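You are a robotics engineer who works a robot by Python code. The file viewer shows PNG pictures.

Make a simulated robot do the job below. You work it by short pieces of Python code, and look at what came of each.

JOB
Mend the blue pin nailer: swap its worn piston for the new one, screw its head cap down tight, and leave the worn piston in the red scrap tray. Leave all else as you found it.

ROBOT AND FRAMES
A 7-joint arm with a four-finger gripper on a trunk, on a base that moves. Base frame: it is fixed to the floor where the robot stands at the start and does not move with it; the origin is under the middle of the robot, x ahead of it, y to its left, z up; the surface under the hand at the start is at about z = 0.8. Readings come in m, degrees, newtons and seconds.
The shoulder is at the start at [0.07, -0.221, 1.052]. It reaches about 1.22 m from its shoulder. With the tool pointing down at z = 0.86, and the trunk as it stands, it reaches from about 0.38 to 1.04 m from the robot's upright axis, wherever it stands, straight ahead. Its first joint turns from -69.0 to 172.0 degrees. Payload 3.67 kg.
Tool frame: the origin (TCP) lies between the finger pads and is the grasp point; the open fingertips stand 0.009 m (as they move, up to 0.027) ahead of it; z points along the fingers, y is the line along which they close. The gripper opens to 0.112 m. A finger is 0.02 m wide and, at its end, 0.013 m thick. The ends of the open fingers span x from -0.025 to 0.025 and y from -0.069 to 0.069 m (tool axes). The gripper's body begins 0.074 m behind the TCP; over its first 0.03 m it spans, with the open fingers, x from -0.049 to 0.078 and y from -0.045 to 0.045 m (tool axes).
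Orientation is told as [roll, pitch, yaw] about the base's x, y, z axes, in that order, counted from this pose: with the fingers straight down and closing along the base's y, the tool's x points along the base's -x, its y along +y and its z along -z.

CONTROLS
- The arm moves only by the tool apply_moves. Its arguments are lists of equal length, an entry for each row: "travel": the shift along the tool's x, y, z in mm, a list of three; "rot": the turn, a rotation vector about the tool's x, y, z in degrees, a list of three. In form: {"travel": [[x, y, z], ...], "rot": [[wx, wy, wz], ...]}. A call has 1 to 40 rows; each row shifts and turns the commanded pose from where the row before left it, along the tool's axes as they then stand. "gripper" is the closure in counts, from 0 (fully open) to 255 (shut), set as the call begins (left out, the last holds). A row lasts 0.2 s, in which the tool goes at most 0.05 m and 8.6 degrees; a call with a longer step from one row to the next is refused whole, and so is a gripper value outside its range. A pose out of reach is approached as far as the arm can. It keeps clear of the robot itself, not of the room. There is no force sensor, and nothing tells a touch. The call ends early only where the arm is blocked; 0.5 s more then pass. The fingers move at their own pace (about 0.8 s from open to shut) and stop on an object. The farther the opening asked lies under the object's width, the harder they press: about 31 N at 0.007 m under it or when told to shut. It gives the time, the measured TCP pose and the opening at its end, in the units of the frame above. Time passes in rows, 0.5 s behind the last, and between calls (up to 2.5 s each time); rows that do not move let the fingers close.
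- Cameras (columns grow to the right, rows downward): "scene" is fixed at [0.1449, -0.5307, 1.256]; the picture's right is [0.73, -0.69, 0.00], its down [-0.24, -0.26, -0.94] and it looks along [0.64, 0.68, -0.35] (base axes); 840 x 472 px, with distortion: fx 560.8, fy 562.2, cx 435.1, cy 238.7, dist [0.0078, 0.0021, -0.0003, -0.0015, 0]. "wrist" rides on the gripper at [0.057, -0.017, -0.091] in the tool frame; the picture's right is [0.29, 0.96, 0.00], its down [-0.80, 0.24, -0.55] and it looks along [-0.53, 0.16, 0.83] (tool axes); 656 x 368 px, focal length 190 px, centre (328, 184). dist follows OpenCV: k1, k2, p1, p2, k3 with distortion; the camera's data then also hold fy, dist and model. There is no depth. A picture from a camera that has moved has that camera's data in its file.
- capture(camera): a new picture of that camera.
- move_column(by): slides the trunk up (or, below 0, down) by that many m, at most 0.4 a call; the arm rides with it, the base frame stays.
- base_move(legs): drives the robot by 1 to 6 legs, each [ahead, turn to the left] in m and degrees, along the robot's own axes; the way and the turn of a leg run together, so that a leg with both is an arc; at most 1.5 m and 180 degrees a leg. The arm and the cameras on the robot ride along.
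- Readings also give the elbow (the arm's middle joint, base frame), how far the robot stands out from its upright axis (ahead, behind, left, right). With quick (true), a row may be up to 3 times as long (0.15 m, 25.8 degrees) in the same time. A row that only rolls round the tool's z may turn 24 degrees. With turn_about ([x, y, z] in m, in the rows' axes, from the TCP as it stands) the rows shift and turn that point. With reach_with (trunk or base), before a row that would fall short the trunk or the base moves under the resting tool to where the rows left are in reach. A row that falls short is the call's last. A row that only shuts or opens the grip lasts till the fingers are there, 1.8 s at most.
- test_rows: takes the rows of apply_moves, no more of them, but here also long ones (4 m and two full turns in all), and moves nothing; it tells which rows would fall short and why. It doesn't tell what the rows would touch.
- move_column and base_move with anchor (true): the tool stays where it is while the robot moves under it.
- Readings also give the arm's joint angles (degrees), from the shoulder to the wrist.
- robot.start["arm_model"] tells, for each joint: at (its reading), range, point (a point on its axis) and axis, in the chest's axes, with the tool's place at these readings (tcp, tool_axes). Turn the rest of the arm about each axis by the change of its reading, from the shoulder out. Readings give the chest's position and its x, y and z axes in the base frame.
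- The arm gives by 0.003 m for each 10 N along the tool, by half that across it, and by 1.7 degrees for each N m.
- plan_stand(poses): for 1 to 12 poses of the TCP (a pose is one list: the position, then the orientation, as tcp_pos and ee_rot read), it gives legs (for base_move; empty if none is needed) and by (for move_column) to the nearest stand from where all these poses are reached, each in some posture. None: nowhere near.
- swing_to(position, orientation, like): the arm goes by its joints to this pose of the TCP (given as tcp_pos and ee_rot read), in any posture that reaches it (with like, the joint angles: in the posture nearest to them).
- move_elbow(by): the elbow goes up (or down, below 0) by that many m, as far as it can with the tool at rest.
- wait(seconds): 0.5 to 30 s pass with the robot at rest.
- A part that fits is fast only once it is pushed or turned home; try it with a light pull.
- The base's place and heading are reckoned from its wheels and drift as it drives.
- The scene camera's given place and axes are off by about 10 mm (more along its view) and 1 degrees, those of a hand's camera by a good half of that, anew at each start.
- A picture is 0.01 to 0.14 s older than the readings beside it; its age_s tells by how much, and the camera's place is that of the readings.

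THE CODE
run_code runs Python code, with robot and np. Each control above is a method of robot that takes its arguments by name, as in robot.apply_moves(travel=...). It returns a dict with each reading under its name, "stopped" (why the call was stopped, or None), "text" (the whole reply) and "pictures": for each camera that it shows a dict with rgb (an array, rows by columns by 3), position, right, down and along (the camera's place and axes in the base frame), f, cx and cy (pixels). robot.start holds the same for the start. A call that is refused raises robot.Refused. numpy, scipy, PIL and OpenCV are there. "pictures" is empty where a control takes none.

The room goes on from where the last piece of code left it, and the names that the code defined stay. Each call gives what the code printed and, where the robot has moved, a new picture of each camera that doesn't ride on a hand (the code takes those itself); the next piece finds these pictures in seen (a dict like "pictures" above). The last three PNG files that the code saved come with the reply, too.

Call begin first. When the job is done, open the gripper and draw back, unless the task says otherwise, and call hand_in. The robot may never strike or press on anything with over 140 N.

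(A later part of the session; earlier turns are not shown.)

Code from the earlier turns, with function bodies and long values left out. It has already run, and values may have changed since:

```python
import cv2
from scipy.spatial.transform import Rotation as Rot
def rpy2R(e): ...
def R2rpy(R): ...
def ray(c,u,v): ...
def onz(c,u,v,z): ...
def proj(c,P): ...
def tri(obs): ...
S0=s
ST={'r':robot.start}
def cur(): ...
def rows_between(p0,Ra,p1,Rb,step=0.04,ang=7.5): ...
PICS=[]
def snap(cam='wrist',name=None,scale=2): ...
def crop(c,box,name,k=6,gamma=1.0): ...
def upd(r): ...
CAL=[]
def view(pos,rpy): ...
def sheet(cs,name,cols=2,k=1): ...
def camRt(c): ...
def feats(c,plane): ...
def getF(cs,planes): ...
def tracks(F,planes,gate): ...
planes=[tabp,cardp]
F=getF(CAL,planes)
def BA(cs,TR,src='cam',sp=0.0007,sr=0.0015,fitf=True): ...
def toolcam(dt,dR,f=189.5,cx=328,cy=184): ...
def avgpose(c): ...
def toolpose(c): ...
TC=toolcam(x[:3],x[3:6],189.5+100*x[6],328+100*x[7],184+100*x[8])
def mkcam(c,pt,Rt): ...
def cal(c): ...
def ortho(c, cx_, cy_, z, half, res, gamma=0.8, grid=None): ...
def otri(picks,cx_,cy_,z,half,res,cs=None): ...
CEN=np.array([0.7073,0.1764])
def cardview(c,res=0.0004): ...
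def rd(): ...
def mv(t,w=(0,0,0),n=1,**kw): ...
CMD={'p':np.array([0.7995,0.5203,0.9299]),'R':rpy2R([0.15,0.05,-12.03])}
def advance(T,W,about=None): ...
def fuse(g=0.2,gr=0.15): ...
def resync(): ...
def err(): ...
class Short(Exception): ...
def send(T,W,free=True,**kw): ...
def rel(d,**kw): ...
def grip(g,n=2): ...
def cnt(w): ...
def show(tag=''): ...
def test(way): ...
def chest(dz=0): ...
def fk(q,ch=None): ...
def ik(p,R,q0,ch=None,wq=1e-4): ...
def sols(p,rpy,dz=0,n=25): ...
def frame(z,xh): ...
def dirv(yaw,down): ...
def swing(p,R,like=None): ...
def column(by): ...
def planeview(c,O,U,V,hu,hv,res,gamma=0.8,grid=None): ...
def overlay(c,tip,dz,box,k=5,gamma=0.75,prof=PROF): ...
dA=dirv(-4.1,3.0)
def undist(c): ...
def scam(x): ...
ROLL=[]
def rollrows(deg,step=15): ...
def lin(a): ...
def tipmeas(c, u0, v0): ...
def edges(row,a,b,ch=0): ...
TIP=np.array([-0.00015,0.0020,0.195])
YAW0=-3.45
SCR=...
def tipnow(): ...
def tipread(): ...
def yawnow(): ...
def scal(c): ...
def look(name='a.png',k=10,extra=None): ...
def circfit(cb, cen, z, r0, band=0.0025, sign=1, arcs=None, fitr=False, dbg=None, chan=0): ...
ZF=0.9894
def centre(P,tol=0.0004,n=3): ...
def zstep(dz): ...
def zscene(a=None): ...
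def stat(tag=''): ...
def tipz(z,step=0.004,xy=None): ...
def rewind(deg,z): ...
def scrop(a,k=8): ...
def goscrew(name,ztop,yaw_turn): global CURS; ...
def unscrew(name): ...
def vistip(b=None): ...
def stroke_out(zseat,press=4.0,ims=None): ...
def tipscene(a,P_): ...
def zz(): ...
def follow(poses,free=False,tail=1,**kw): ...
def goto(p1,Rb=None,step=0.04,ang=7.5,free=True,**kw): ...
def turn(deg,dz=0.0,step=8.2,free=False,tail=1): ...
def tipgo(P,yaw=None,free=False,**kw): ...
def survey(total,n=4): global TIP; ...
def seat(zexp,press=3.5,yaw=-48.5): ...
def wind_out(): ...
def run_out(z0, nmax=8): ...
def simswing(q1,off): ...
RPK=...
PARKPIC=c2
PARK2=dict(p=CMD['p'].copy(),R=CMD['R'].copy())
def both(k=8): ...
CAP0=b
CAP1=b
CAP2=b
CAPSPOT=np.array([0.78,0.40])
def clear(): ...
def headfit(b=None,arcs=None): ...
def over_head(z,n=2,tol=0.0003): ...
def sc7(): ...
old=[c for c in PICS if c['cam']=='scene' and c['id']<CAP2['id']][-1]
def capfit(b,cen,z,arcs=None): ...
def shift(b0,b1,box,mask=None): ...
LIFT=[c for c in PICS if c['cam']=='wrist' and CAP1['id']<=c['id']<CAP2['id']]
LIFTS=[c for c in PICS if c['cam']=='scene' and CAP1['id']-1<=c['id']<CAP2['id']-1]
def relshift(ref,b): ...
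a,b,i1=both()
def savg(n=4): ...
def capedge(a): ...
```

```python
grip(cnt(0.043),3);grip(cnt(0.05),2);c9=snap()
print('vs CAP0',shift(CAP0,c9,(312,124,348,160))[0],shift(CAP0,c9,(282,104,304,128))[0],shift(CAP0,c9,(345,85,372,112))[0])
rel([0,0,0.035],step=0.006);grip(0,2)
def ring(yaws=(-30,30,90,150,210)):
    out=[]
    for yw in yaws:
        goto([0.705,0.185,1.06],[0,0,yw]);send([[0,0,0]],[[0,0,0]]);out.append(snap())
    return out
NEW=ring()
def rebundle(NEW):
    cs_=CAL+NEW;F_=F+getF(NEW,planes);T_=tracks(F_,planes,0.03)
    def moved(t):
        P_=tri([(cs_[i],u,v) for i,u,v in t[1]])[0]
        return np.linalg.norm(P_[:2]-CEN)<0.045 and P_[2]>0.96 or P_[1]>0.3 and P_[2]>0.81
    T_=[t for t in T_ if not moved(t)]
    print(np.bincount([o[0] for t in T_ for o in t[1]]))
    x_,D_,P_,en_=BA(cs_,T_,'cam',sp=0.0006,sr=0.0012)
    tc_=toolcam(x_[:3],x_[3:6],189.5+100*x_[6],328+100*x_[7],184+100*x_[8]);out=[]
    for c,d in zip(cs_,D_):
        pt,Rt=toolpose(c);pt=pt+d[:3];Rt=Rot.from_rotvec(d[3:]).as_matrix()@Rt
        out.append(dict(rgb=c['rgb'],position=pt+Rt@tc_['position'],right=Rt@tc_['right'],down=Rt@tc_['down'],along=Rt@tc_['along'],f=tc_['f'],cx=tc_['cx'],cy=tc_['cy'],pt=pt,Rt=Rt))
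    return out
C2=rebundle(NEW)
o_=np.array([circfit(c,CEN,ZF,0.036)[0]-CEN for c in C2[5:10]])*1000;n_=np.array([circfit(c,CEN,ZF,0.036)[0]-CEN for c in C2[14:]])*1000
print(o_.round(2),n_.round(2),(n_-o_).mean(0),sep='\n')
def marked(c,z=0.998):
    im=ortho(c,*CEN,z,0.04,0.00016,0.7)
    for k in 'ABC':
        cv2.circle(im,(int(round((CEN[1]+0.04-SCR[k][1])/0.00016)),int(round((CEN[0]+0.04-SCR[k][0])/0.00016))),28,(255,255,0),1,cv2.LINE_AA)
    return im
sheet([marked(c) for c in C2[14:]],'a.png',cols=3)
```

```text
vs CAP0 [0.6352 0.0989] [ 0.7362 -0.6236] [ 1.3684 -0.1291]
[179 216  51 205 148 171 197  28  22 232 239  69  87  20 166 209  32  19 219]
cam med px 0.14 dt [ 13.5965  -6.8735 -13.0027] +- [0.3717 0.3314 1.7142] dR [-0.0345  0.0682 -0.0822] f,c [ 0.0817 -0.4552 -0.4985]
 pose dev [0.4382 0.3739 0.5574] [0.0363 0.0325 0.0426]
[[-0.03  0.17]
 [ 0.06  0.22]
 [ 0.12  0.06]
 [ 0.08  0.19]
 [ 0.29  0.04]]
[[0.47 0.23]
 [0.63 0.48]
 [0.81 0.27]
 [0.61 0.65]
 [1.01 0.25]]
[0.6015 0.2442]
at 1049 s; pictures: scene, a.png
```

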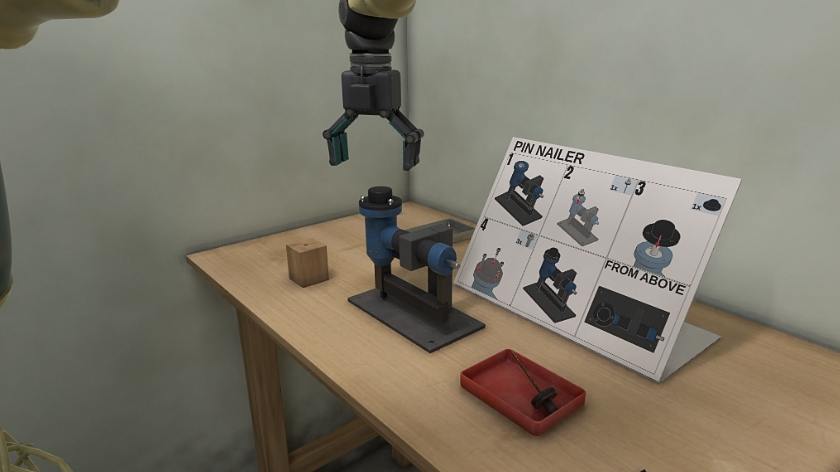

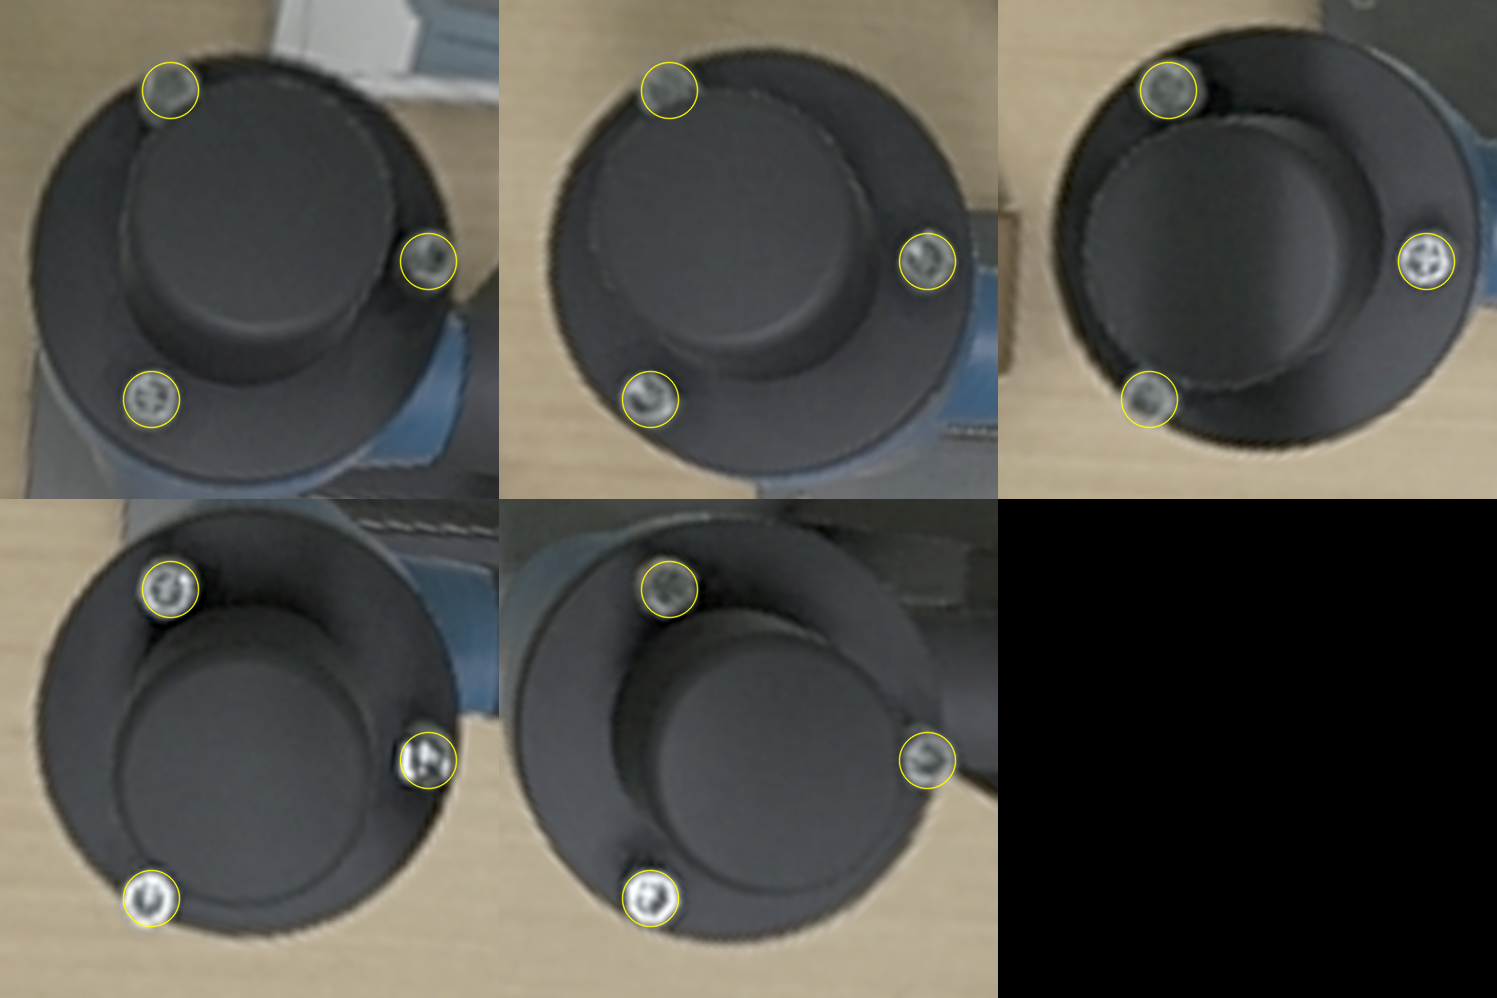

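```python
goto([0.705,0.185,1.07],[0,0,120]);goto([0.72,0.185,1.07],[0,0,30]);goto([0.756,0.18,1.06],[0,0,0])
goto([0.756,0.18,1.0],step=0.015);send([[0,0,0]],[[0,0,0]]);V1=cal(snap())
goto([0.785,0.205,1.0],step=0.015);goto([0.785,0.205,0.98],step=0.01);send([[0,0,0]],[[0,0,0]]);V2=cal(snap())
goto([0.785,0.205,1.08],step=0.02)
sheet([ortho(c,*SCR[k][:2],0.998,0.007,0.00004,0.8) for c in(V1,V2) for k in 'ABC'],'a.png',cols=3)
```

```text
at 1063 s; pictures: scene, a.png
```

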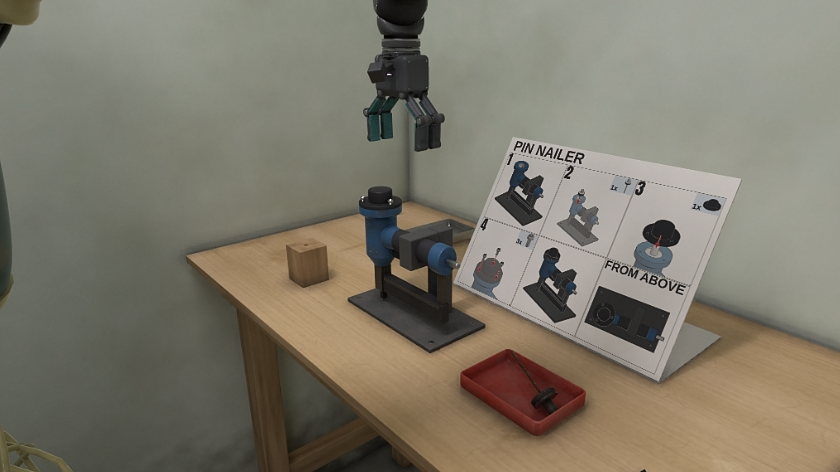

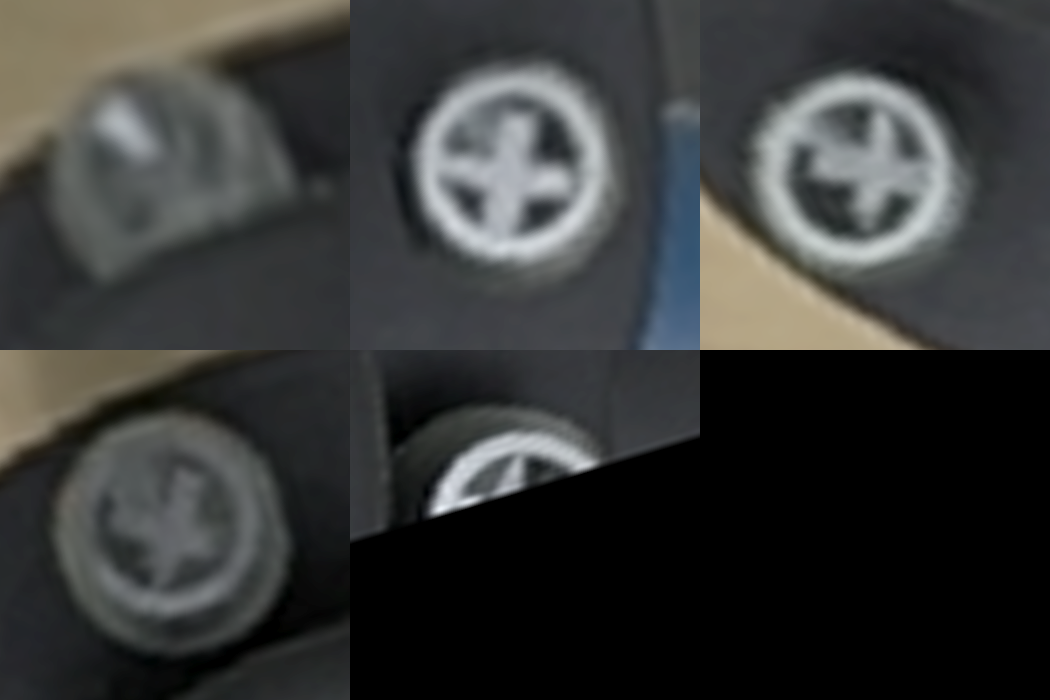

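```python
grip(cnt(0.055))
goto([0.72,0.1,1.14],[0,0,40]);goto([0.64,-0.15,1.14],[0,0,90]);goto([0.58,-0.30,1.12],[0,0,110]);show();clear()
q,e=ik(np.array([0.58,-0.33,1.12]),RPK,np.array([66.0,135.9,74.1,134.8,-64.2,38.0,-89.8]))
P_=simswing(q,np.array([0,0,0.03]))
assert P_[:,2].min()>0.93 and P_[:,1].max()<-0.05
swing([0.58,-0.33,1.12],RPK,q);show()
goto([0.52,-0.33,1.03],step=0.03);goto([0.39,-0.323,0.94],step=0.03)
goto(PARK2['p']-dA*0.068,PARK2['R'],step=0.02);send([[0,0,0]],[[0,0,0]]);show()
goto(PARK2['p']-dA*0.01,step=0.012);goto(PARK2['p'],step=0.003,free=False);send([[0,0,0]],[[0,0,0]],free=False);show()
c0=snap()
print(shift(PARKPIC,c0,(308,160,352,214)),shift(PARKPIC,c0,(318,110,348,142)))
sheet([crop(c,(260,90,400,260),None,4,0.75) for c in(PARKPIC,c0)],'a.png',cols=2)
print(proj(TC,np.array([[0,0,.0],[.001,0,.0],[0,.001,.0],[0,0,.001]])))
```

```text
t 1069.7 pos [ 0.5807 -0.3002  1.1201] [0.1, 0.1, 110.3] w 0.055 q [112.2, 116.4, 83.9, 121.7, -91.3, -107.1, -86.8] err [ 0.6 -0.1  0.1] [-0.08  0.08  0.23]
elbow [ 0.142 -0.448  1.203] wrist [ 0.578 -0.299  1.342] {'head': np.float64(0.594), 'card': np.float64(0.667), 'card2': np.float64(0.554), 'clamp': np.float64(0.52)}
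[[0.578, -0.299, 1.09], [0.602, -0.261, 1.053], [0.621, -0.228, 1.031], [0.637, -0.205, 1.024], [0.648, -0.198, 1.028], [0.655, -0.209, 1.042], [0.653, -0.237, 1.063], [0.639, -0.28, 1.088], [0.61, -0.332, 1.118]]
 t 1074.6 pos [ 0.5806 -0.3303  1.1202] [-86.4, -29.9, 84.4] w 0.055 q [66.3, 136.0, 73.8, 134.7, -64.8, 37.7, -89.5] err [ 0.6 -0.3  0.2] [0.15 0.09 0.27]
 t 1080.2 pos [ 0.3914 -0.322   0.8215] [-86.5, -29.9, 84.4] w 0.055 q [84.9, 124.1, 17.1, 116.6, -94.8, 70.9, -82.0] err [0.3 0.3 0.3] [0.06 0.   0.11]
 t 1083.1 pos [ 0.4577 -0.3276  0.8177] [-86.5, -29.9, 84.4] w 0.055 q [86.1, 120.7, 21.5, 116.2, -89.1, 67.2, -83.3] err [-1.1 -0.3  0.2] [0.05 0.   0.09]
(array([-0.9464, -1.5364], dtype=float32), 0.994) (array([-1.0881, -0.9356], dtype=float32), 0.997)
[[330.5661 189.4482]
 [331.0058 188.3011]
 [331.963  189.7948]
 [330.5478 188.6025]]
at 1083 s; pictures: scene, a.png
```

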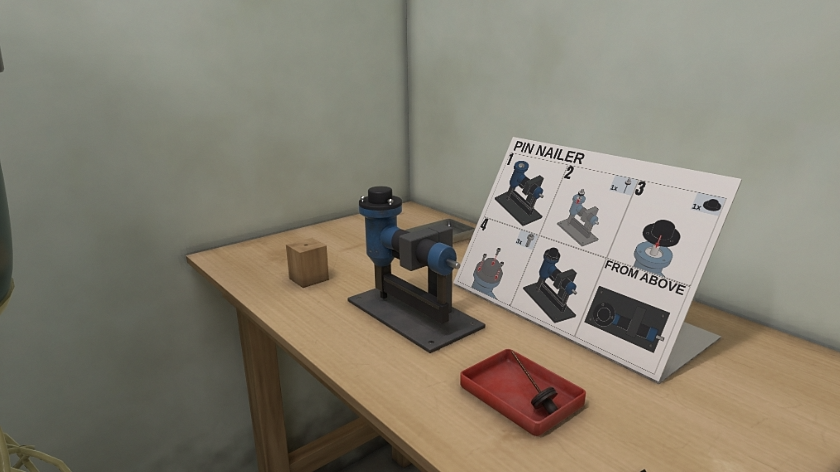

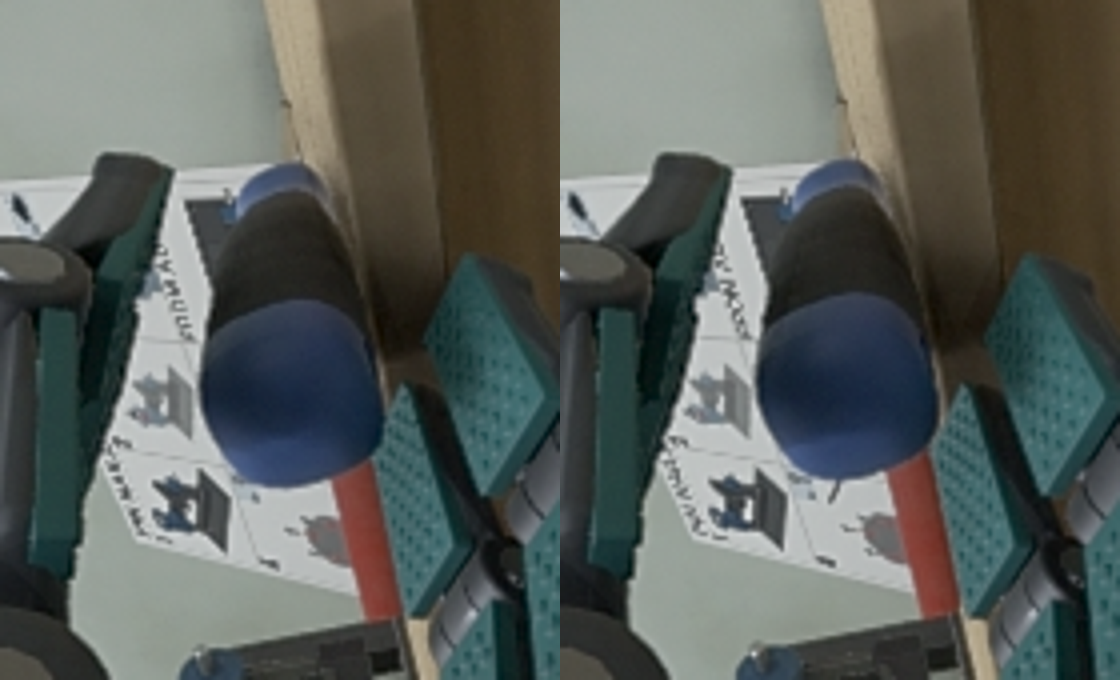

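```python
rel(CMD['R']@np.array([0.0003,0.0003,0.0005]),free=False)
grip(cnt(0.038),2);grip(cnt(0.030),2);grip(255,1);show();c1=snap()
PARK3=dict(p=CMD['p'].copy(),R=CMD['R'].copy())
rel([-0.002,0,0.03],step=0.006);rel([0.08,0,0.17],step=0.03);c2=snap()
print(shift(ROLL[0][1],c2,(316,165,346,200)))
goto([0.58,-0.33,1.12],step=0.03)
q,e=ik(np.array([0.58,-0.30,1.12]),rpy2R([0,0,110]),np.array([103,116,89,121,-89,-103,-87.]))
P_=simswing(q,TIP);assert P_[:,2].min()>0.87 and P_[:,0].max()<0.83
swing([0.58,-0.30,1.12],[0,0,110],q)
goto([0.60,-0.2,1.25],[0,0,90]);goto([0.7056,0.148,1.25],[0,0,60]);show()
upd(robot.move_elbow(by=0.08));fuse(0.3,0.3)
TIP=np.array([0.0005,0.0015,0.195]);CURS='B'
DC=np.array([0.0006,0.00024]);CEN0=CEN.copy();CEN=CEN0+DC
turn(-108.5);tipgo(SCR['B']+[0,0,0.038],-48.5,step=0.008)
survey(270);tipgo(SCR['B']+[0,0,0.038],221.5);survey(-270);tipgo(SCR['B']+[0,0,0.038],-48.5);survey(270);show()
sheet([crop(c,(300,100,370,215),None,6,0.7) for c in(ROLL[0][1],c2,snap())],'b.png',cols=3)
```

```text
t 1086.6 pos [ 0.4583 -0.3278  0.8174] [-86.4, -29.9, 84.0] w 0.0316 q [86.1, 120.7, 21.6, 116.3, -88.7, 67.2, -83.4] err [-1.  -0.4  0.4] [ 0.06  0.09 -0.26]
(array([0.7822, 6.6128], dtype=float32), 0.772)
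[[0.773, -0.346, 1.108], [0.798, -0.265, 1.052], [0.799, -0.199, 1.001], [0.781, -0.156, 0.955], [0.751, -0.141, 0.918], [0.713, -0.154, 0.892], [0.672, -0.189, 0.882], [0.627, -0.241, 0.893], [0.579, -0.302, 0.925]]
 t 1103.7 pos [0.705  0.1461 1.2504] [0.1, -0.2, 60.0] w 0.0316 q [106.3, 64.7, 95.0, 118.3, -74.2, -103.6, 13.7] err [-0.5 -1.5  0.3] [ 0.19  0.   -0.03]
  survey tip [-0.11  2.93] shift [ 0.44 -0.29 -1.58] rms 0.79 [84, 39, 42, 64] drot [-0.04  0.05  0.03] nscene 4
  survey tip [-0.61  1.99] shift [ 0.25  0.27 -0.3 ] rms 0.71 [60, 39, 37, 80] drot [ 0.09 -0.12  0.05] nscene 4
  survey tip [-0.9   2.19] shift [-0.14  0.44  0.07] rms 1.02 [80, 40, 47, 60] drot [ 0.04  0.09 -0.07] nscene 4
 t 1138.5 pos [0.7042 0.1497 1.2294] [-0.1, -0.1, -138.7] w 0.0316 q [120.3, 64.3, 75.2, 119.5, -72.6, -94.8, -149.3] err [-0.8 -0.8  2.2] [-0.05  0.08 -0.13]
at 1139 s; pictures: scene, b.png
```

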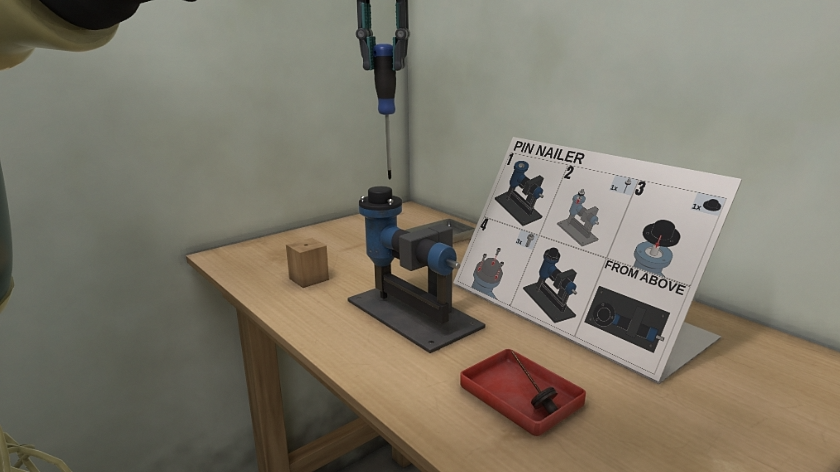

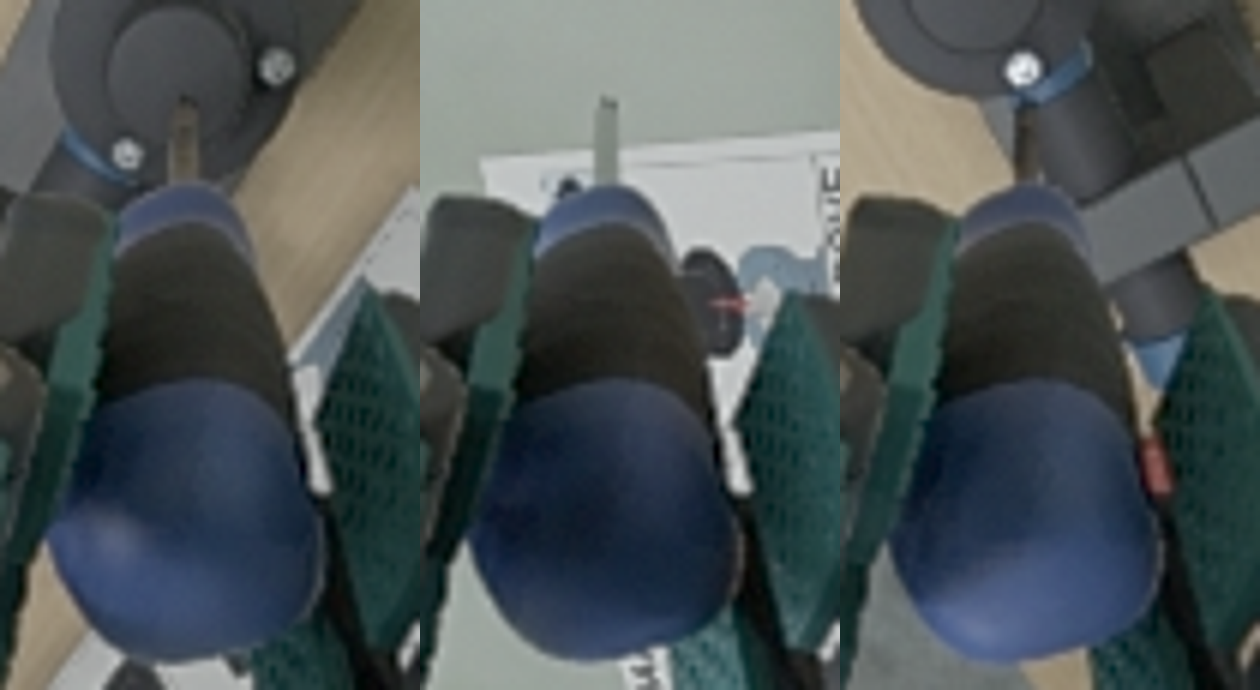

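```python
def seat(zexp,press=3.5,yaw=-48.5,off=(0,0)):
    S_=SCR[CURS][:2]+np.array(off)
    tipgo([S_[0],S_[1],0.9942+(zexp+6)/1000],yaw,step=0.008)
    tipgo([S_[0],S_[1],0.9942+(zexp-press)/1000],yaw,step=0.002)
    return stat(' seat')
z0=seat(2.2,press=3.0,yaw=218,off=(0.0002,0.0002))
a0,_=look(None)
if z0<3.3:
    for d in(-16.5,-70,-90,-90):
        turn(d,dz=d/450000);stat('turn %d'%d)
a1,_=look('b.png')
sheet([scrop(a0),scrop(a1)],'a.png')
```

```text
seat cmdz -0.8 zs 2.47 lat -2.2 vis [-0.7 -0.   2. ] err [-0.7 -0.6  3. ] [0.24 0.05 0.07] j7 -145.8 w 0.0316
turn -16 cmdz -0.8 zs 2.53 lat -2.1 vis [-0.1  0.   1.7] err [-1.2 -0.1  2.7] [ 0.   -0.22  0.17] j7 -129.3 w 0.0316
turn -70 cmdz -1.0 zs 2.52 lat -0.2 vis [0.2 0.  2.8] err [ 0.7 -0.6  3.6] [ 0.02  0.   -0.23] j7 -59.8 w 0.0316
turn -90 cmdz -1.2 zs 1.86 lat 0.3 vis [-0.1  0.7  2.2] err [-2.   0.4  3.4] [0.02 0.   0.17] j7 29.1 w 0.0316
turn -90 cmdz -1.4 zs 1.08 lat -1.6 vis [-0.1 -0.   2.3] err [-0.2  0.7  4.3] [-0.05 -0.06 -0.13] j7 119.1 w 0.0316
at 1149 s; pictures: scene, b.png, a.png
```

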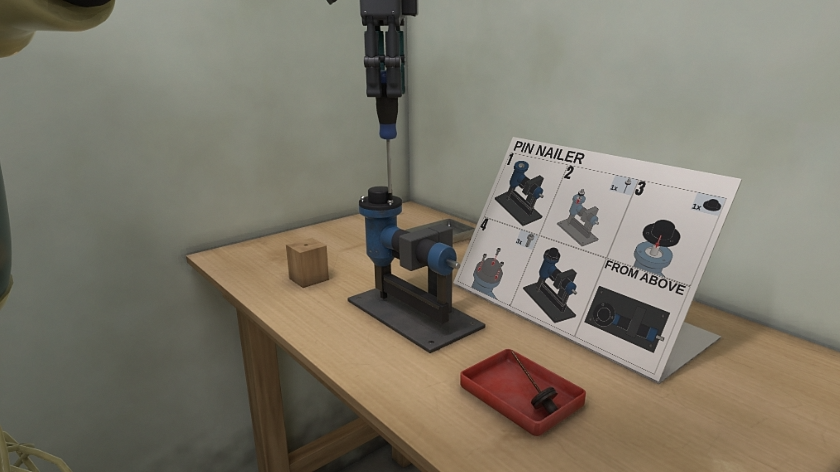

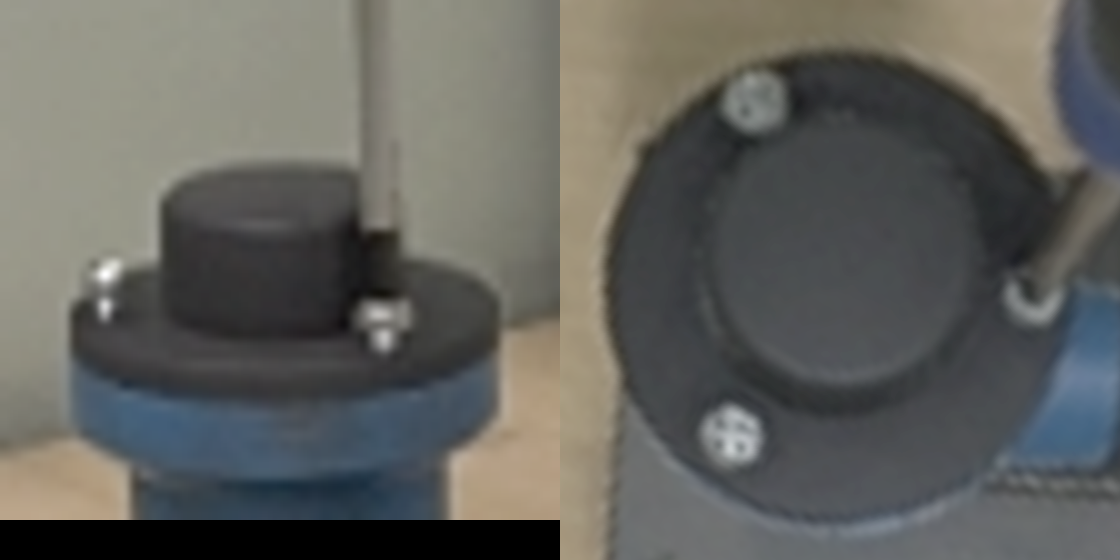

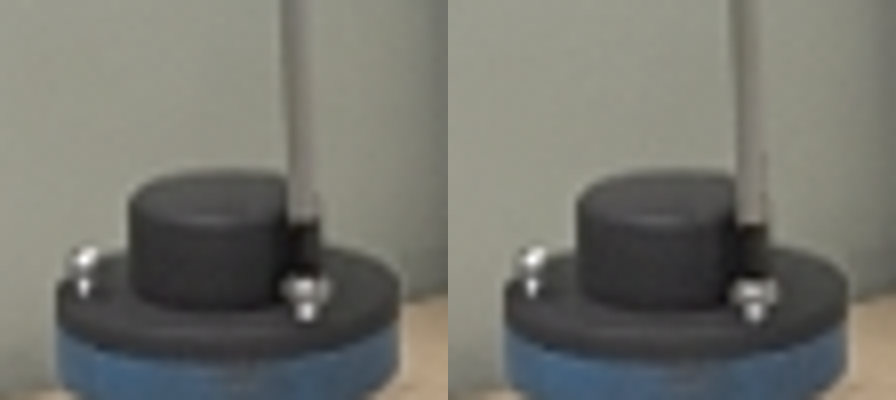

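```python
def wind_in(nxt=None):
    global CURS
    tipz((tipnow()[2]-0.9942)*1000+10,step=0.003);tipz(38,step=0.008)
    if nxt: CURS=nxt
    S_=SCR[CURS];tipgo([S_[0],S_[1],0.9942+0.038],-48.5,step=0.015);survey(270)
def stroke_in(zexp,yaw=221.5,press=3.5,off=(0,0)):
    z0=seat(zexp,press,yaw,off)
    if z0>zexp+1.3 or z0<zexp-1.3: print('odd seat');raise Short()
    turn(-48.5-yaw,dz=-0.0006);z1=stat(' end ');return z0,z1
LOG={'A':[],'B':[(2.47,1.08)],'C':[]}
wind_in();LOG['B'].append(stroke_in(1.9))
wind_in('C');LOG['C'].append(stroke_in(2.3,yaw=219,press=3,off=(0.0002,0.0003)))
wind_in();LOG['C'].append(stroke_in(LOG['C'][-1][0]-0.5))
wind_in('A');LOG['A'].append(stroke_in(2.4,yaw=212,press=3,off=(0.0002,0.0002)))
wind_in();LOG['A'].append(stroke_in(LOG['A'][-1][0]-0.5))
print({k:np.round(v,2).tolist() for k,v in LOG.items()})
look('a.png');
```

```text
survey tip [-0.38  1.75] shift [ 0.47 -0.24  0.1 ] rms 0.84 [79, 35, 37, 65] drot [-0.08  0.03 -0.17] nscene 4
 seat cmdz -1.6 zs 1.66 lat -2.5 vis [-0.7  0.5  1.6] err [-0.7  0.7  3.1] [ 0.29  0.04 -0.23] j7 -148.9 w 0.0316
 end  cmdz -2.2 zs 0.65 lat -1.4 vis [-0.4  0.6  1.5] err [-0.6 -0.   4.4] [-0.06 -0.01  0.27] j7 119.2 w 0.0316
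  survey tip [-0.68  1.83] shift [-0.44  0.37 -0.36] rms 0.63 [40, 52, 70, 42] drot [ 0.12  0.04 -0.02] nscene 4
 seat cmdz -0.7 zs 2.32 lat -2.2 vis [0.8 0.1 2.3] err [-1.4 -0.6  3. ] [-0.06 -0.32  0.18] j7 -140.1 w 0.0316
 end  cmdz -1.3 zs 0.97 lat -1.1 vis [0.8 0.1 2.2] err [-1.1 -0.8  3.5] [-0.09  0.02 -0.11] j7 125.7 w 0.0316
  survey tip [-0.5   1.39] shift [ 0.38 -0.34 -0.01] rms 0.5 [45, 53, 69, 50] drot [-0.06 -0.03  0.05] nscene 4
 seat cmdz -1.7 zs 1.51 lat -1.7 vis [0.2 0.8 2.1] err [-0.6 -0.3  3.3] [ 0.11 -0.14  0.15] j7 -142.4 w 0.0316
 end  cmdz -2.3 zs 0.62 lat -1.2 vis [ 0.2 -0.3  1.9] err [-1.4 -0.6  4.1] [-0.22 -0.11  0.15] j7 125.9 w 0.0316
  survey tip [-1.    1.86] shift [-0.42 -0.39  0.63] rms 0.52 [62, 63, 51, 38] drot [-0.07  0.1   0.07] nscene 4
 seat cmdz -0.6 zs 2.80 lat -2.1 vis [-1.1 -1.9  2.5] err [-1.6  0.4  3.8] [-0.2  -0.23  0.31] j7 -137.8 w 0.0316
 end  cmdz -1.2 zs 1.67 lat -1.5 vis [ 0.3 -0.4  2.1] err [-1.3 -0.6  4.4] [-0.14 -0.12  0.01] j7 121.6 w 0.0316
  survey tip [-0.71  1.44] shift [-0.24  0.65  0.1 ] rms 0.63 [67, 66, 49, 39] drot [ 0.02 -0.08 -0.03] nscene 4
 seat cmdz -1.2 zs 2.01 lat -1.9 vis [-0.6 -0.6  2.5] err [-1.1 -0.3  4.3] [ 0.12 -0.23 -0.07] j7 -146.7 w 0.0316
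 end  cmdz -1.8 zs 1.23 lat -0.7 vis [ 0.4 -1.1  0.8] err [-0.4 -0.   2.9] [-0.29  0.05 -0.07] j7 121.8 w 0.0316
{'A': [[2.8, 1.67], [2.01, 1.23]], 'B': [[2.47, 1.08], [1.66, 0.65]], 'C': [[2.32, 0.97], [1.51, 0.62]]}
at 1259 s; pictures: scene, a.png
```

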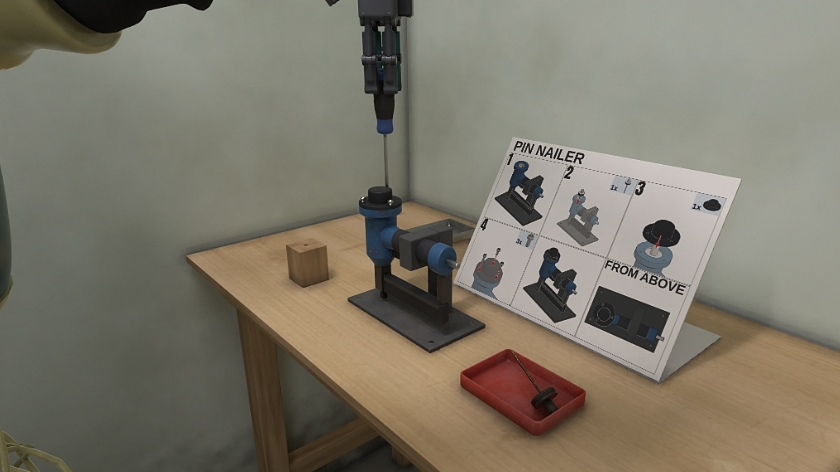

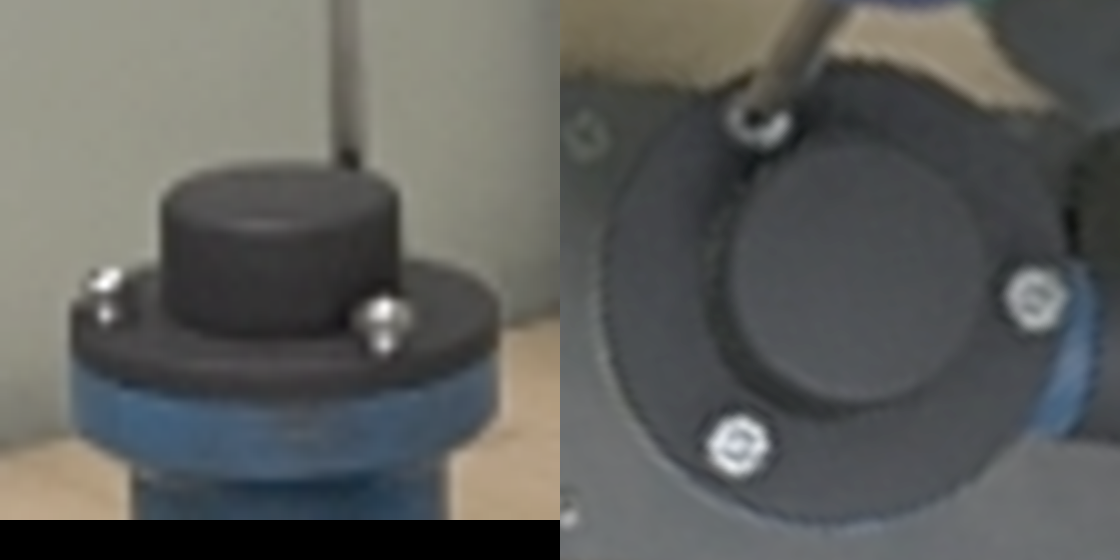

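```python
for nm in 'ABC':
    for k in range(3):
        wind_in(nm);LOG[nm].append(stroke_in(LOG[nm][-1][0]-0.6))
print({k:np.round(v,2).tolist() for k,v in LOG.items()})
look('a.png');show();clear()
```

```text
survey tip [0.24 1.6 ] shift [-0.16 -0.69 -0.15] rms 0.46 [66, 61, 50, 36] drot [ 0.02  0.01 -0.06] nscene 4
 seat cmdz -2.1 zs 1.51 lat -2.3 vis [-0.9 -1.1  0.6] err [ 0.6 -0.2  3.2] [0.05 0.1  0.17] j7 -146.9 w 0.0316
 end  cmdz -2.7 zs 0.84 lat -0.3 vis [ 0.2 -0.9  0.5] err [0.5 0.9 2.8] [-0.43  0.14 -0.04] j7 122.2 w 0.0316
  survey tip [0.82 1.99] shift [ 0.42 -0.1   0.52] rms 1.11 [65, 62, 47, 43] drot [-0.08 -0.07  0.06] nscene 4
 seat cmdz -2.6 zs 0.80 lat -2.5 vis [-0.7 -1.3  0.5] err [-0.5 -0.8  3.5] [-0.04 -0.05 -0.07] j7 -146.3 w 0.0316
 end  cmdz -3.2 zs -0.12 lat -0.4 vis [ 0.1 -0.1  0.5] err [-1.   0.5  4.2] [-0.05 -0.11  0.03] j7 122.5 w 0.0316
  survey tip [0.32 1.97] shift [ 0.02  0.4  -0.58] rms 0.58 [71, 63, 54, 33] drot [ 0.1   0.08 -0.  ] nscene 4
 seat cmdz -3.3 zs 0.14 lat -2.4 vis [-1.  -1.8 -0. ] err [-1.1 -0.8  3.4] [ 0.02 -0.19 -0.17] j7 -146.4 w 0.0316
 end  cmdz -3.9 zs -0.68 lat -0.5 vis [ 0.5 -0.5 -1. ] err [-1.7 -0.6  3. ] [ 0.06 -0.08  0.03] j7 122.0 w 0.0316
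  survey tip [0.7  1.72] shift [ 0.38  0.02 -0.16] rms 0.97 [82, 40, 38, 66] drot [-0.01 -0.14 -0.05] nscene 4
 seat cmdz -2.5 zs 1.00 lat -2.1 vis [-0.6  0.1  1.1] err [-0.4  1.1  3.5] [-0.03 -0.35  0.16] j7 -147.4 w 0.0316
 end  cmdz -3.1 zs 0.23 lat -0.2 vis [-0.1  0.8  0.8] err [-0.3  0.2  4.7] [0.06 0.02 0.16] j7 121.5 w 0.0316
  survey tip [0.43 1.85] shift [-0.54 -0.25 -0.07] rms 0.96 [80, 40, 48, 64] drot [-0.05  0.16  0.08] nscene 4
 seat cmdz -3.1 zs 0.49 lat -2.1 vis [0.5 0.2 0.9] err [ 0.  -0.   4.7] [-0.01 -0.32  0.21] j7 -147.2 w 0.0316
 end  cmdz -3.7 zs -0.53 lat -0.4 vis [ 0.6  0.1 -0.3] err [-0.2 -0.4  3.3] [-0.01 -0.41 -0.08] j7 122.2 w 0.0316
  survey tip [0.4  1.48] shift [0.03 0.38 0.14] rms 0.66 [77, 42, 38, 61] drot [ 0.13 -0.04 -0.12] nscene 4
 seat cmdz -3.6 zs -0.15 lat -1.8 vis [-0.4  0.3  0. ] err [-0.9  0.1  4.2] [ 0.06 -0.25 -0.11] j7 -147.1 w 0.0316
 end  cmdz -4.2 zs -1.10 lat -0.4 vis [ 0.6 -0.1 -0.9] err [-0.  -0.6  3.7] [-0.09 -0.1   0.09] j7 121.9 w 0.0316
  survey tip [1.54 2.08] shift [ 0.4   0.01 -0.09] rms 0.81 [45, 56, 65, 46] drot [0.02 0.01 0.01] nscene 4
 seat cmdz -2.6 zs 0.80 lat -2.3 vis [0.8 0.1 0.7] err [-1.4 -1.   4.3] [ 0.03 -0.16  0.08] j7 -141.2 w 0.0316
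 end  cmdz -3.2 zs -0.11 lat 0.3 vis [0.9 0.4 0.6] err [-0.6  0.8  3.8] [ 0.15 -0.27 -0.12] j7 127.4 w 0.0316
  survey tip [1.34 1.47] shift [-0.06  0.11  0.14] rms 0.7 [46, 52, 65, 53] drot [ 0.01 -0.01 -0.11] nscene 4
 seat cmdz -3.3 zs 0.17 lat -2.0 vis [0.3 0.7 0.9] err [-0.3  0.5  4.4] [ 0.23 -0.05 -0.05] j7 -141.4 w 0.0316
 end  cmdz -3.9 zs -0.45 lat 0.3 vis [ 0.7 -0.1  0.2] err [ 0.  -0.7  5.3] [ 0.05 -0.29  0.05] j7 127.4 w 0.0316
  survey tip [1.27 1.58] shift [ 0.37  0.09 -0.05] rms 0.47 [44, 60, 64, 39] drot [-0.02 -0.12  0.  ] nscene 4
 seat cmdz -4.0 zs -0.44 lat -2.4 vis [0.4 0.4 0. ] err [-0.6 -0.7  3.8] [-0.   -0.25 -0.06] j7 -141.1 w 0.0316
 end  cmdz -4.6 zs -1.07 lat 0.3 vis [ 0.9 -0.3 -0.8] err [ 0.6 -0.5  3.8] [ 0.07 -0.03  0.24] j7 126.9 w 0.0316
{'A': [[2.8, 1.67], [2.01, 1.23], [1.51, 0.84], [0.8, -0.12], [0.14, -0.68]], 'B': [[2.47, 1.08], [1.66, 0.65], [1.0, 0.23], [0.49, -0.53], [-0.15, -1.1]], 'C': [[2.32, 0.97], [1.51, 0.62], [0.8, -0.11], [0.17, -0.45], [-0.44, -1.07]]}
 t 1458.0 pos [0.6838 0.1895 1.1884] [0.1, 0.0, -48.3] w 0.0316 q [108.7, 62.2, 83.5, 123.0, -77.2, -93.7, 126.9] err [ 0.6 -0.5  3.8] [ 0.07 -0.03  0.24]
elbow [ 0.553 -0.274  1.372] wrist [0.683 0.188 1.411] {'head': np.float64(0.4), 'card': np.float64(0.472), 'card2': np.float64(0.49), 'clamp': np.float64(0.447)}
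at 1458 s; pictures: scene, a.png
```

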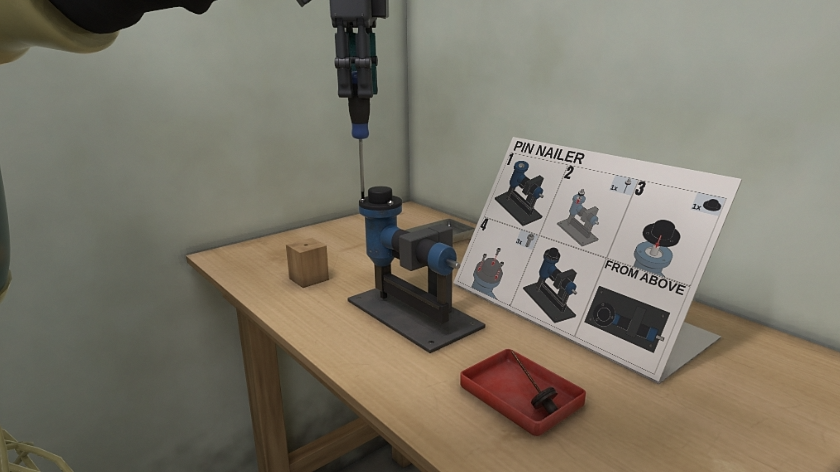

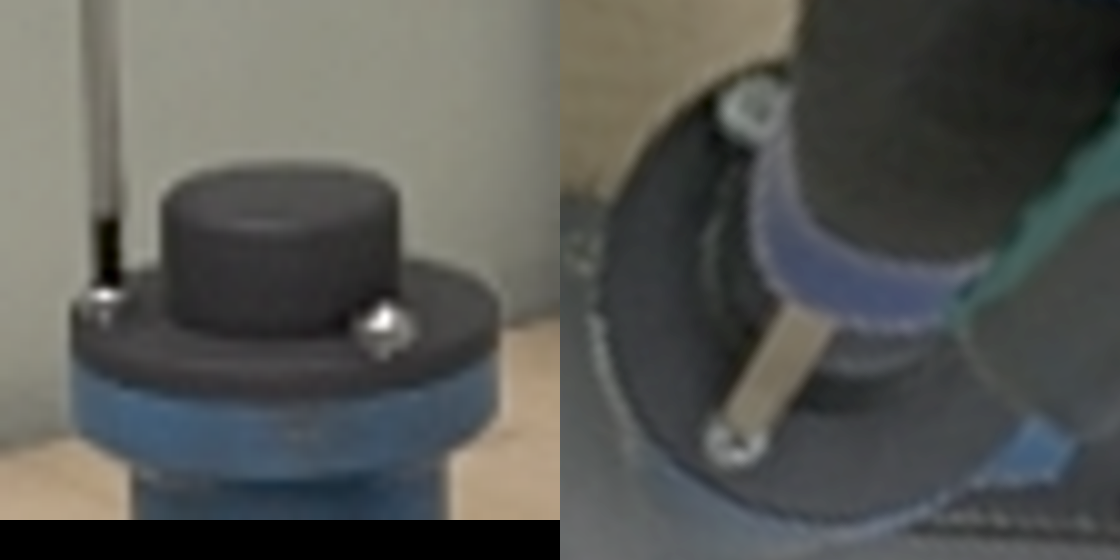

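```python
def creep(total,stepdeg,thr=0.6,verbose=False):
    done=0;log=[]
    while done<total-0.01:
        d=min(stepdeg,total-done);turn(-d,dz=-d/450000);done+=d
        e=err()[1][2];w=ST['r']['gripper_width'];zs=zscene()[0];log.append((round(done,1),float(e),round(float(zs),2),w))
        if verbose: print('   ',log[-1],ST['r']['joint angles'][6])
        if e>thr or abs(w-0.0316)>0.00025: print(log);return done,True
    print(log);return done,False
for nm in 'CAB':
    wind_in(nm);zexp=LOG[nm][-1][0]-0.6;z0=seat(zexp,4.0,221.5)
    if abs(z0-zexp)>1.2: print('odd');break
    d,tight=creep(270,22.5);z1=stat(' end ');LOG[nm].append((z0,z1))
    if tight: print('resistance',nm,d);break
look('a.png');
```

```text
survey tip [1.6  1.35] shift [-0.59 -0.44 -0.03] rms 0.57 [54, 55, 63, 48] drot [-0.17  0.14  0.09] nscene 4
 seat cmdz -5.0 zs -0.98 lat -1.8 vis [ 0.7  0.7 -1.3] err [-0.9  1.3  3.5] [ 0.09 -0.16  0.09] j7 -141.6 w 0.0316
[(22.5, 0.19, -0.95, 0.0316), (45.0, 0.29, -0.97, 0.0316), (67.5, 0.19, -0.74, 0.0316), (90.0, -0.11, -0.63, 0.0316), (112.5, 0.29, -0.45, 0.0316), (135.0, 0.29, -0.56, 0.0316), (157.5, -0.01, -0.66, 0.0316), (180.0, 0.29, -0.76, 0.0316), (202.5, 0.09, -1.0, 0.0316), (225.0, 0.09, -1.31, 0.0316), (247.5, 0.09, -1.43, 0.0316), (270.0, 0.29, -1.52, 0.0316)]
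 end  cmdz -5.4 zs -1.52 lat 0.6 vis [ 0.6  0.7 -1.6] err [0.1 0.2 4.8] [ 0.01 -0.22  0.29] j7 126.6 w 0.0316
  survey tip [0.5  0.82] shift [0.68 0.26 0.38] rms 0.6 [70, 66, 52, 37] drot [ 0.   -0.16  0.1 ] nscene 4
 seat cmdz -4.4 zs -0.54 lat -1.6 vis [-1.  -0.8 -1. ] err [-1.2 -1.6  3.9] [ 0.2  -0.07 -0.07] j7 -146.7 w 0.0316
[(22.5, 0.23, -0.74, 0.0316), (45.0, 0.13, -0.64, 0.0316), (67.5, 0.13, -0.61, 0.0316), (90.0, -0.17, -0.63, 0.0316), (112.5, 0.03, -0.58, 0.0316), (135.0, 0.03, -0.67, 0.0316), (157.5, 0.03, -0.72, 0.0316), (180.0, 0.03, -0.72, 0.0316), (202.5, 0.03, -0.83, 0.0316), (225.0, 0.13, -1.08, 0.0316), (247.5, 0.13, -1.17, 0.0316), (270.0, 0.13, -1.15, 0.0316)]
 end  cmdz -4.9 zs -1.13 lat -0.7 vis [-0.1 -0.1 -1.2] err [-1.3  0.7  3.5] [-0.1  -0.34  0.13] j7 122.0 w 0.0316
  survey tip [0.39 0.63] shift [-0.66 -0.06 -0.4 ] rms 0.54 [80, 39, 51, 68] drot [0.1  0.07 0.01] nscene 4
 seat cmdz -4.7 zs -0.78 lat -1.7 vis [-0.3  0.3 -1.3] err [-0.9  0.7  4.1] [-0.01 -0.11  0.03] j7 -147.6 w 0.0316
[(22.5, 0.23, -0.8, 0.0316), (45.0, 0.13, -0.6, 0.0316), (67.5, 0.13, -0.7, 0.0316), (90.0, 0.13, -0.71, 0.0316), (112.5, 0.23, -0.79, 0.0316), (135.0, 0.23, -0.63, 0.0316), (157.5, 0.13, -0.8, 0.0316), (180.0, 0.23, -1.0, 0.0316), (202.5, 0.13, -1.09, 0.0316), (225.0, 0.13, -1.38, 0.0316), (247.5, 0.23, -1.43, 0.0316), (270.0, 0.33, -1.42, 0.0316)]
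 end  cmdz -5.5 zs -1.47 lat -0.3 vis [-0.1  0.4 -0.9] err [-1.  -0.   4.8] [-0.21 -0.03  0.33] j7 121.5 w 0.0316
at 1543 s; pictures: scene, a.png
```

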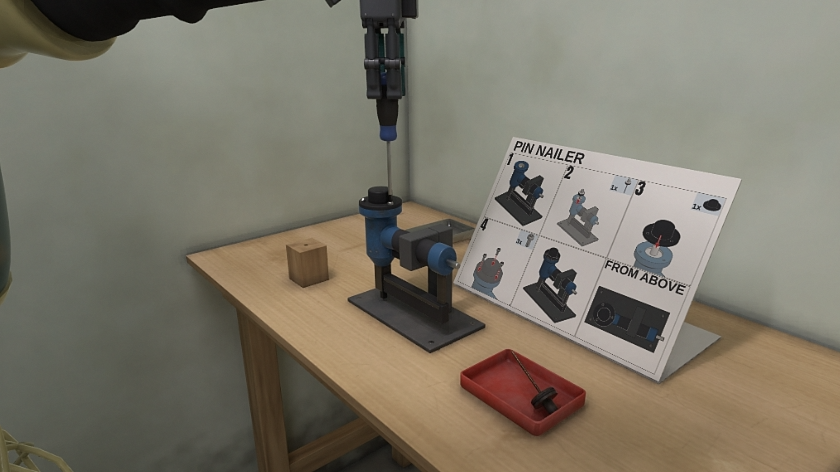

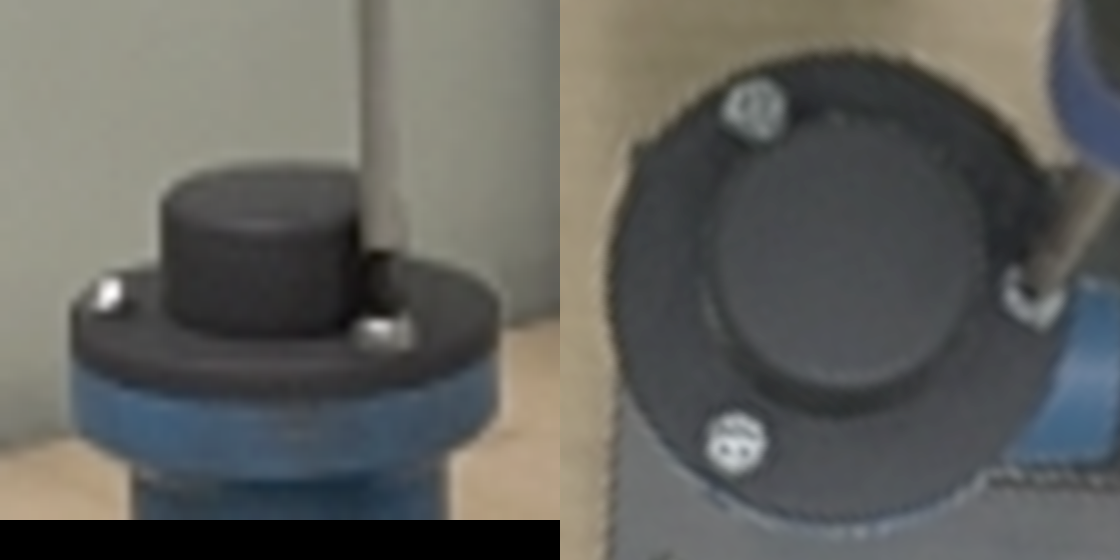

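```python
wind_in('B');z0=seat(-1.3,5.5,221.5)
assert abs(z0+1.3)<1.2
d,tight=creep(264,8,thr=0.6);print(d,tight);stat()
a,b=look('a.png');sheet([crop(c,(300,100,370,215),None,6,0.7) for c in(c2,b)],'b.png',cols=2)
```

```text
survey tip [-0.39  0.82] shift [0.26 0.08 0.37] rms 1.25 [84, 41, 50, 63] drot [-0.    0.01  0.07] nscene 4
 seat cmdz -6.8 zs -1.41 lat -1.6 vis [-0.3 -0.2 -1.3] err [-1.7 -0.5  5.7] [-0.21 -0.03  0.19] j7 -147.6 w 0.0316
[(8, 0.09, -1.26, 0.0316), (16, 0.29, -1.35, 0.0316), (24, 0.19, -1.4, 0.0316), (32, -0.01, -1.52, 0.0316), (40, 0.19, -1.49, 0.0316), (48, 0.19, -1.42, 0.0316), (56, -0.01, -1.3, 0.0316), (64, 0.19, -1.32, 0.0316), (72, -0.21, -1.47, 0.0316), (80, 0.09, -1.47, 0.0316), (88, -0.01, -1.51, 0.0316), (96, 0.09, -1.51, 0.0316), (104, 0.09, -1.44, 0.0316), (112, 0.09, -1.63, 0.0316), (120, -0.01, -1.61, 0.0316), (128, 0.19, -1.6, 0.0316), (136, -0.21, -1.63, 0.0316), (144, -0.21, -1.64, 0.0316), (152, 0.18, -1.8, 0.0316), (160, 0.09, -1.75, 0.0316), (168, 0.19, -1.82, 0.0316), (176, 0.19, -1.95, 0.0316), (184, 0.09, -1.93, 0.0316), (192, 0.19, -1.81, 0.0316), (200, -0.01, -1.96, 0.0316), (208, -0.01, -1.92, 0.0316), (216, 0.39, -2.05, 0.0316), (224, -0.01, -2.06, 0.0316), (232, 0.19, -2.03, 0.0316), (240, 0.19, -1.94, 0.0316), (248, 0.09, -1.9, 0.0316), (256, 0.59, -2.05, 0.0316), (264, 0.19, -2.03, 0.0316)]
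264 False
 cmdz -6.8 zs -1.98 lat -0.8 vis [ 0.1  0.7 -1.9] err [-1.  -0.7  4.9] [ 0.02 -0.4   0.19] j7 115.8 w 0.0316
at 1579 s; pictures: scene, a.png, b.png
```

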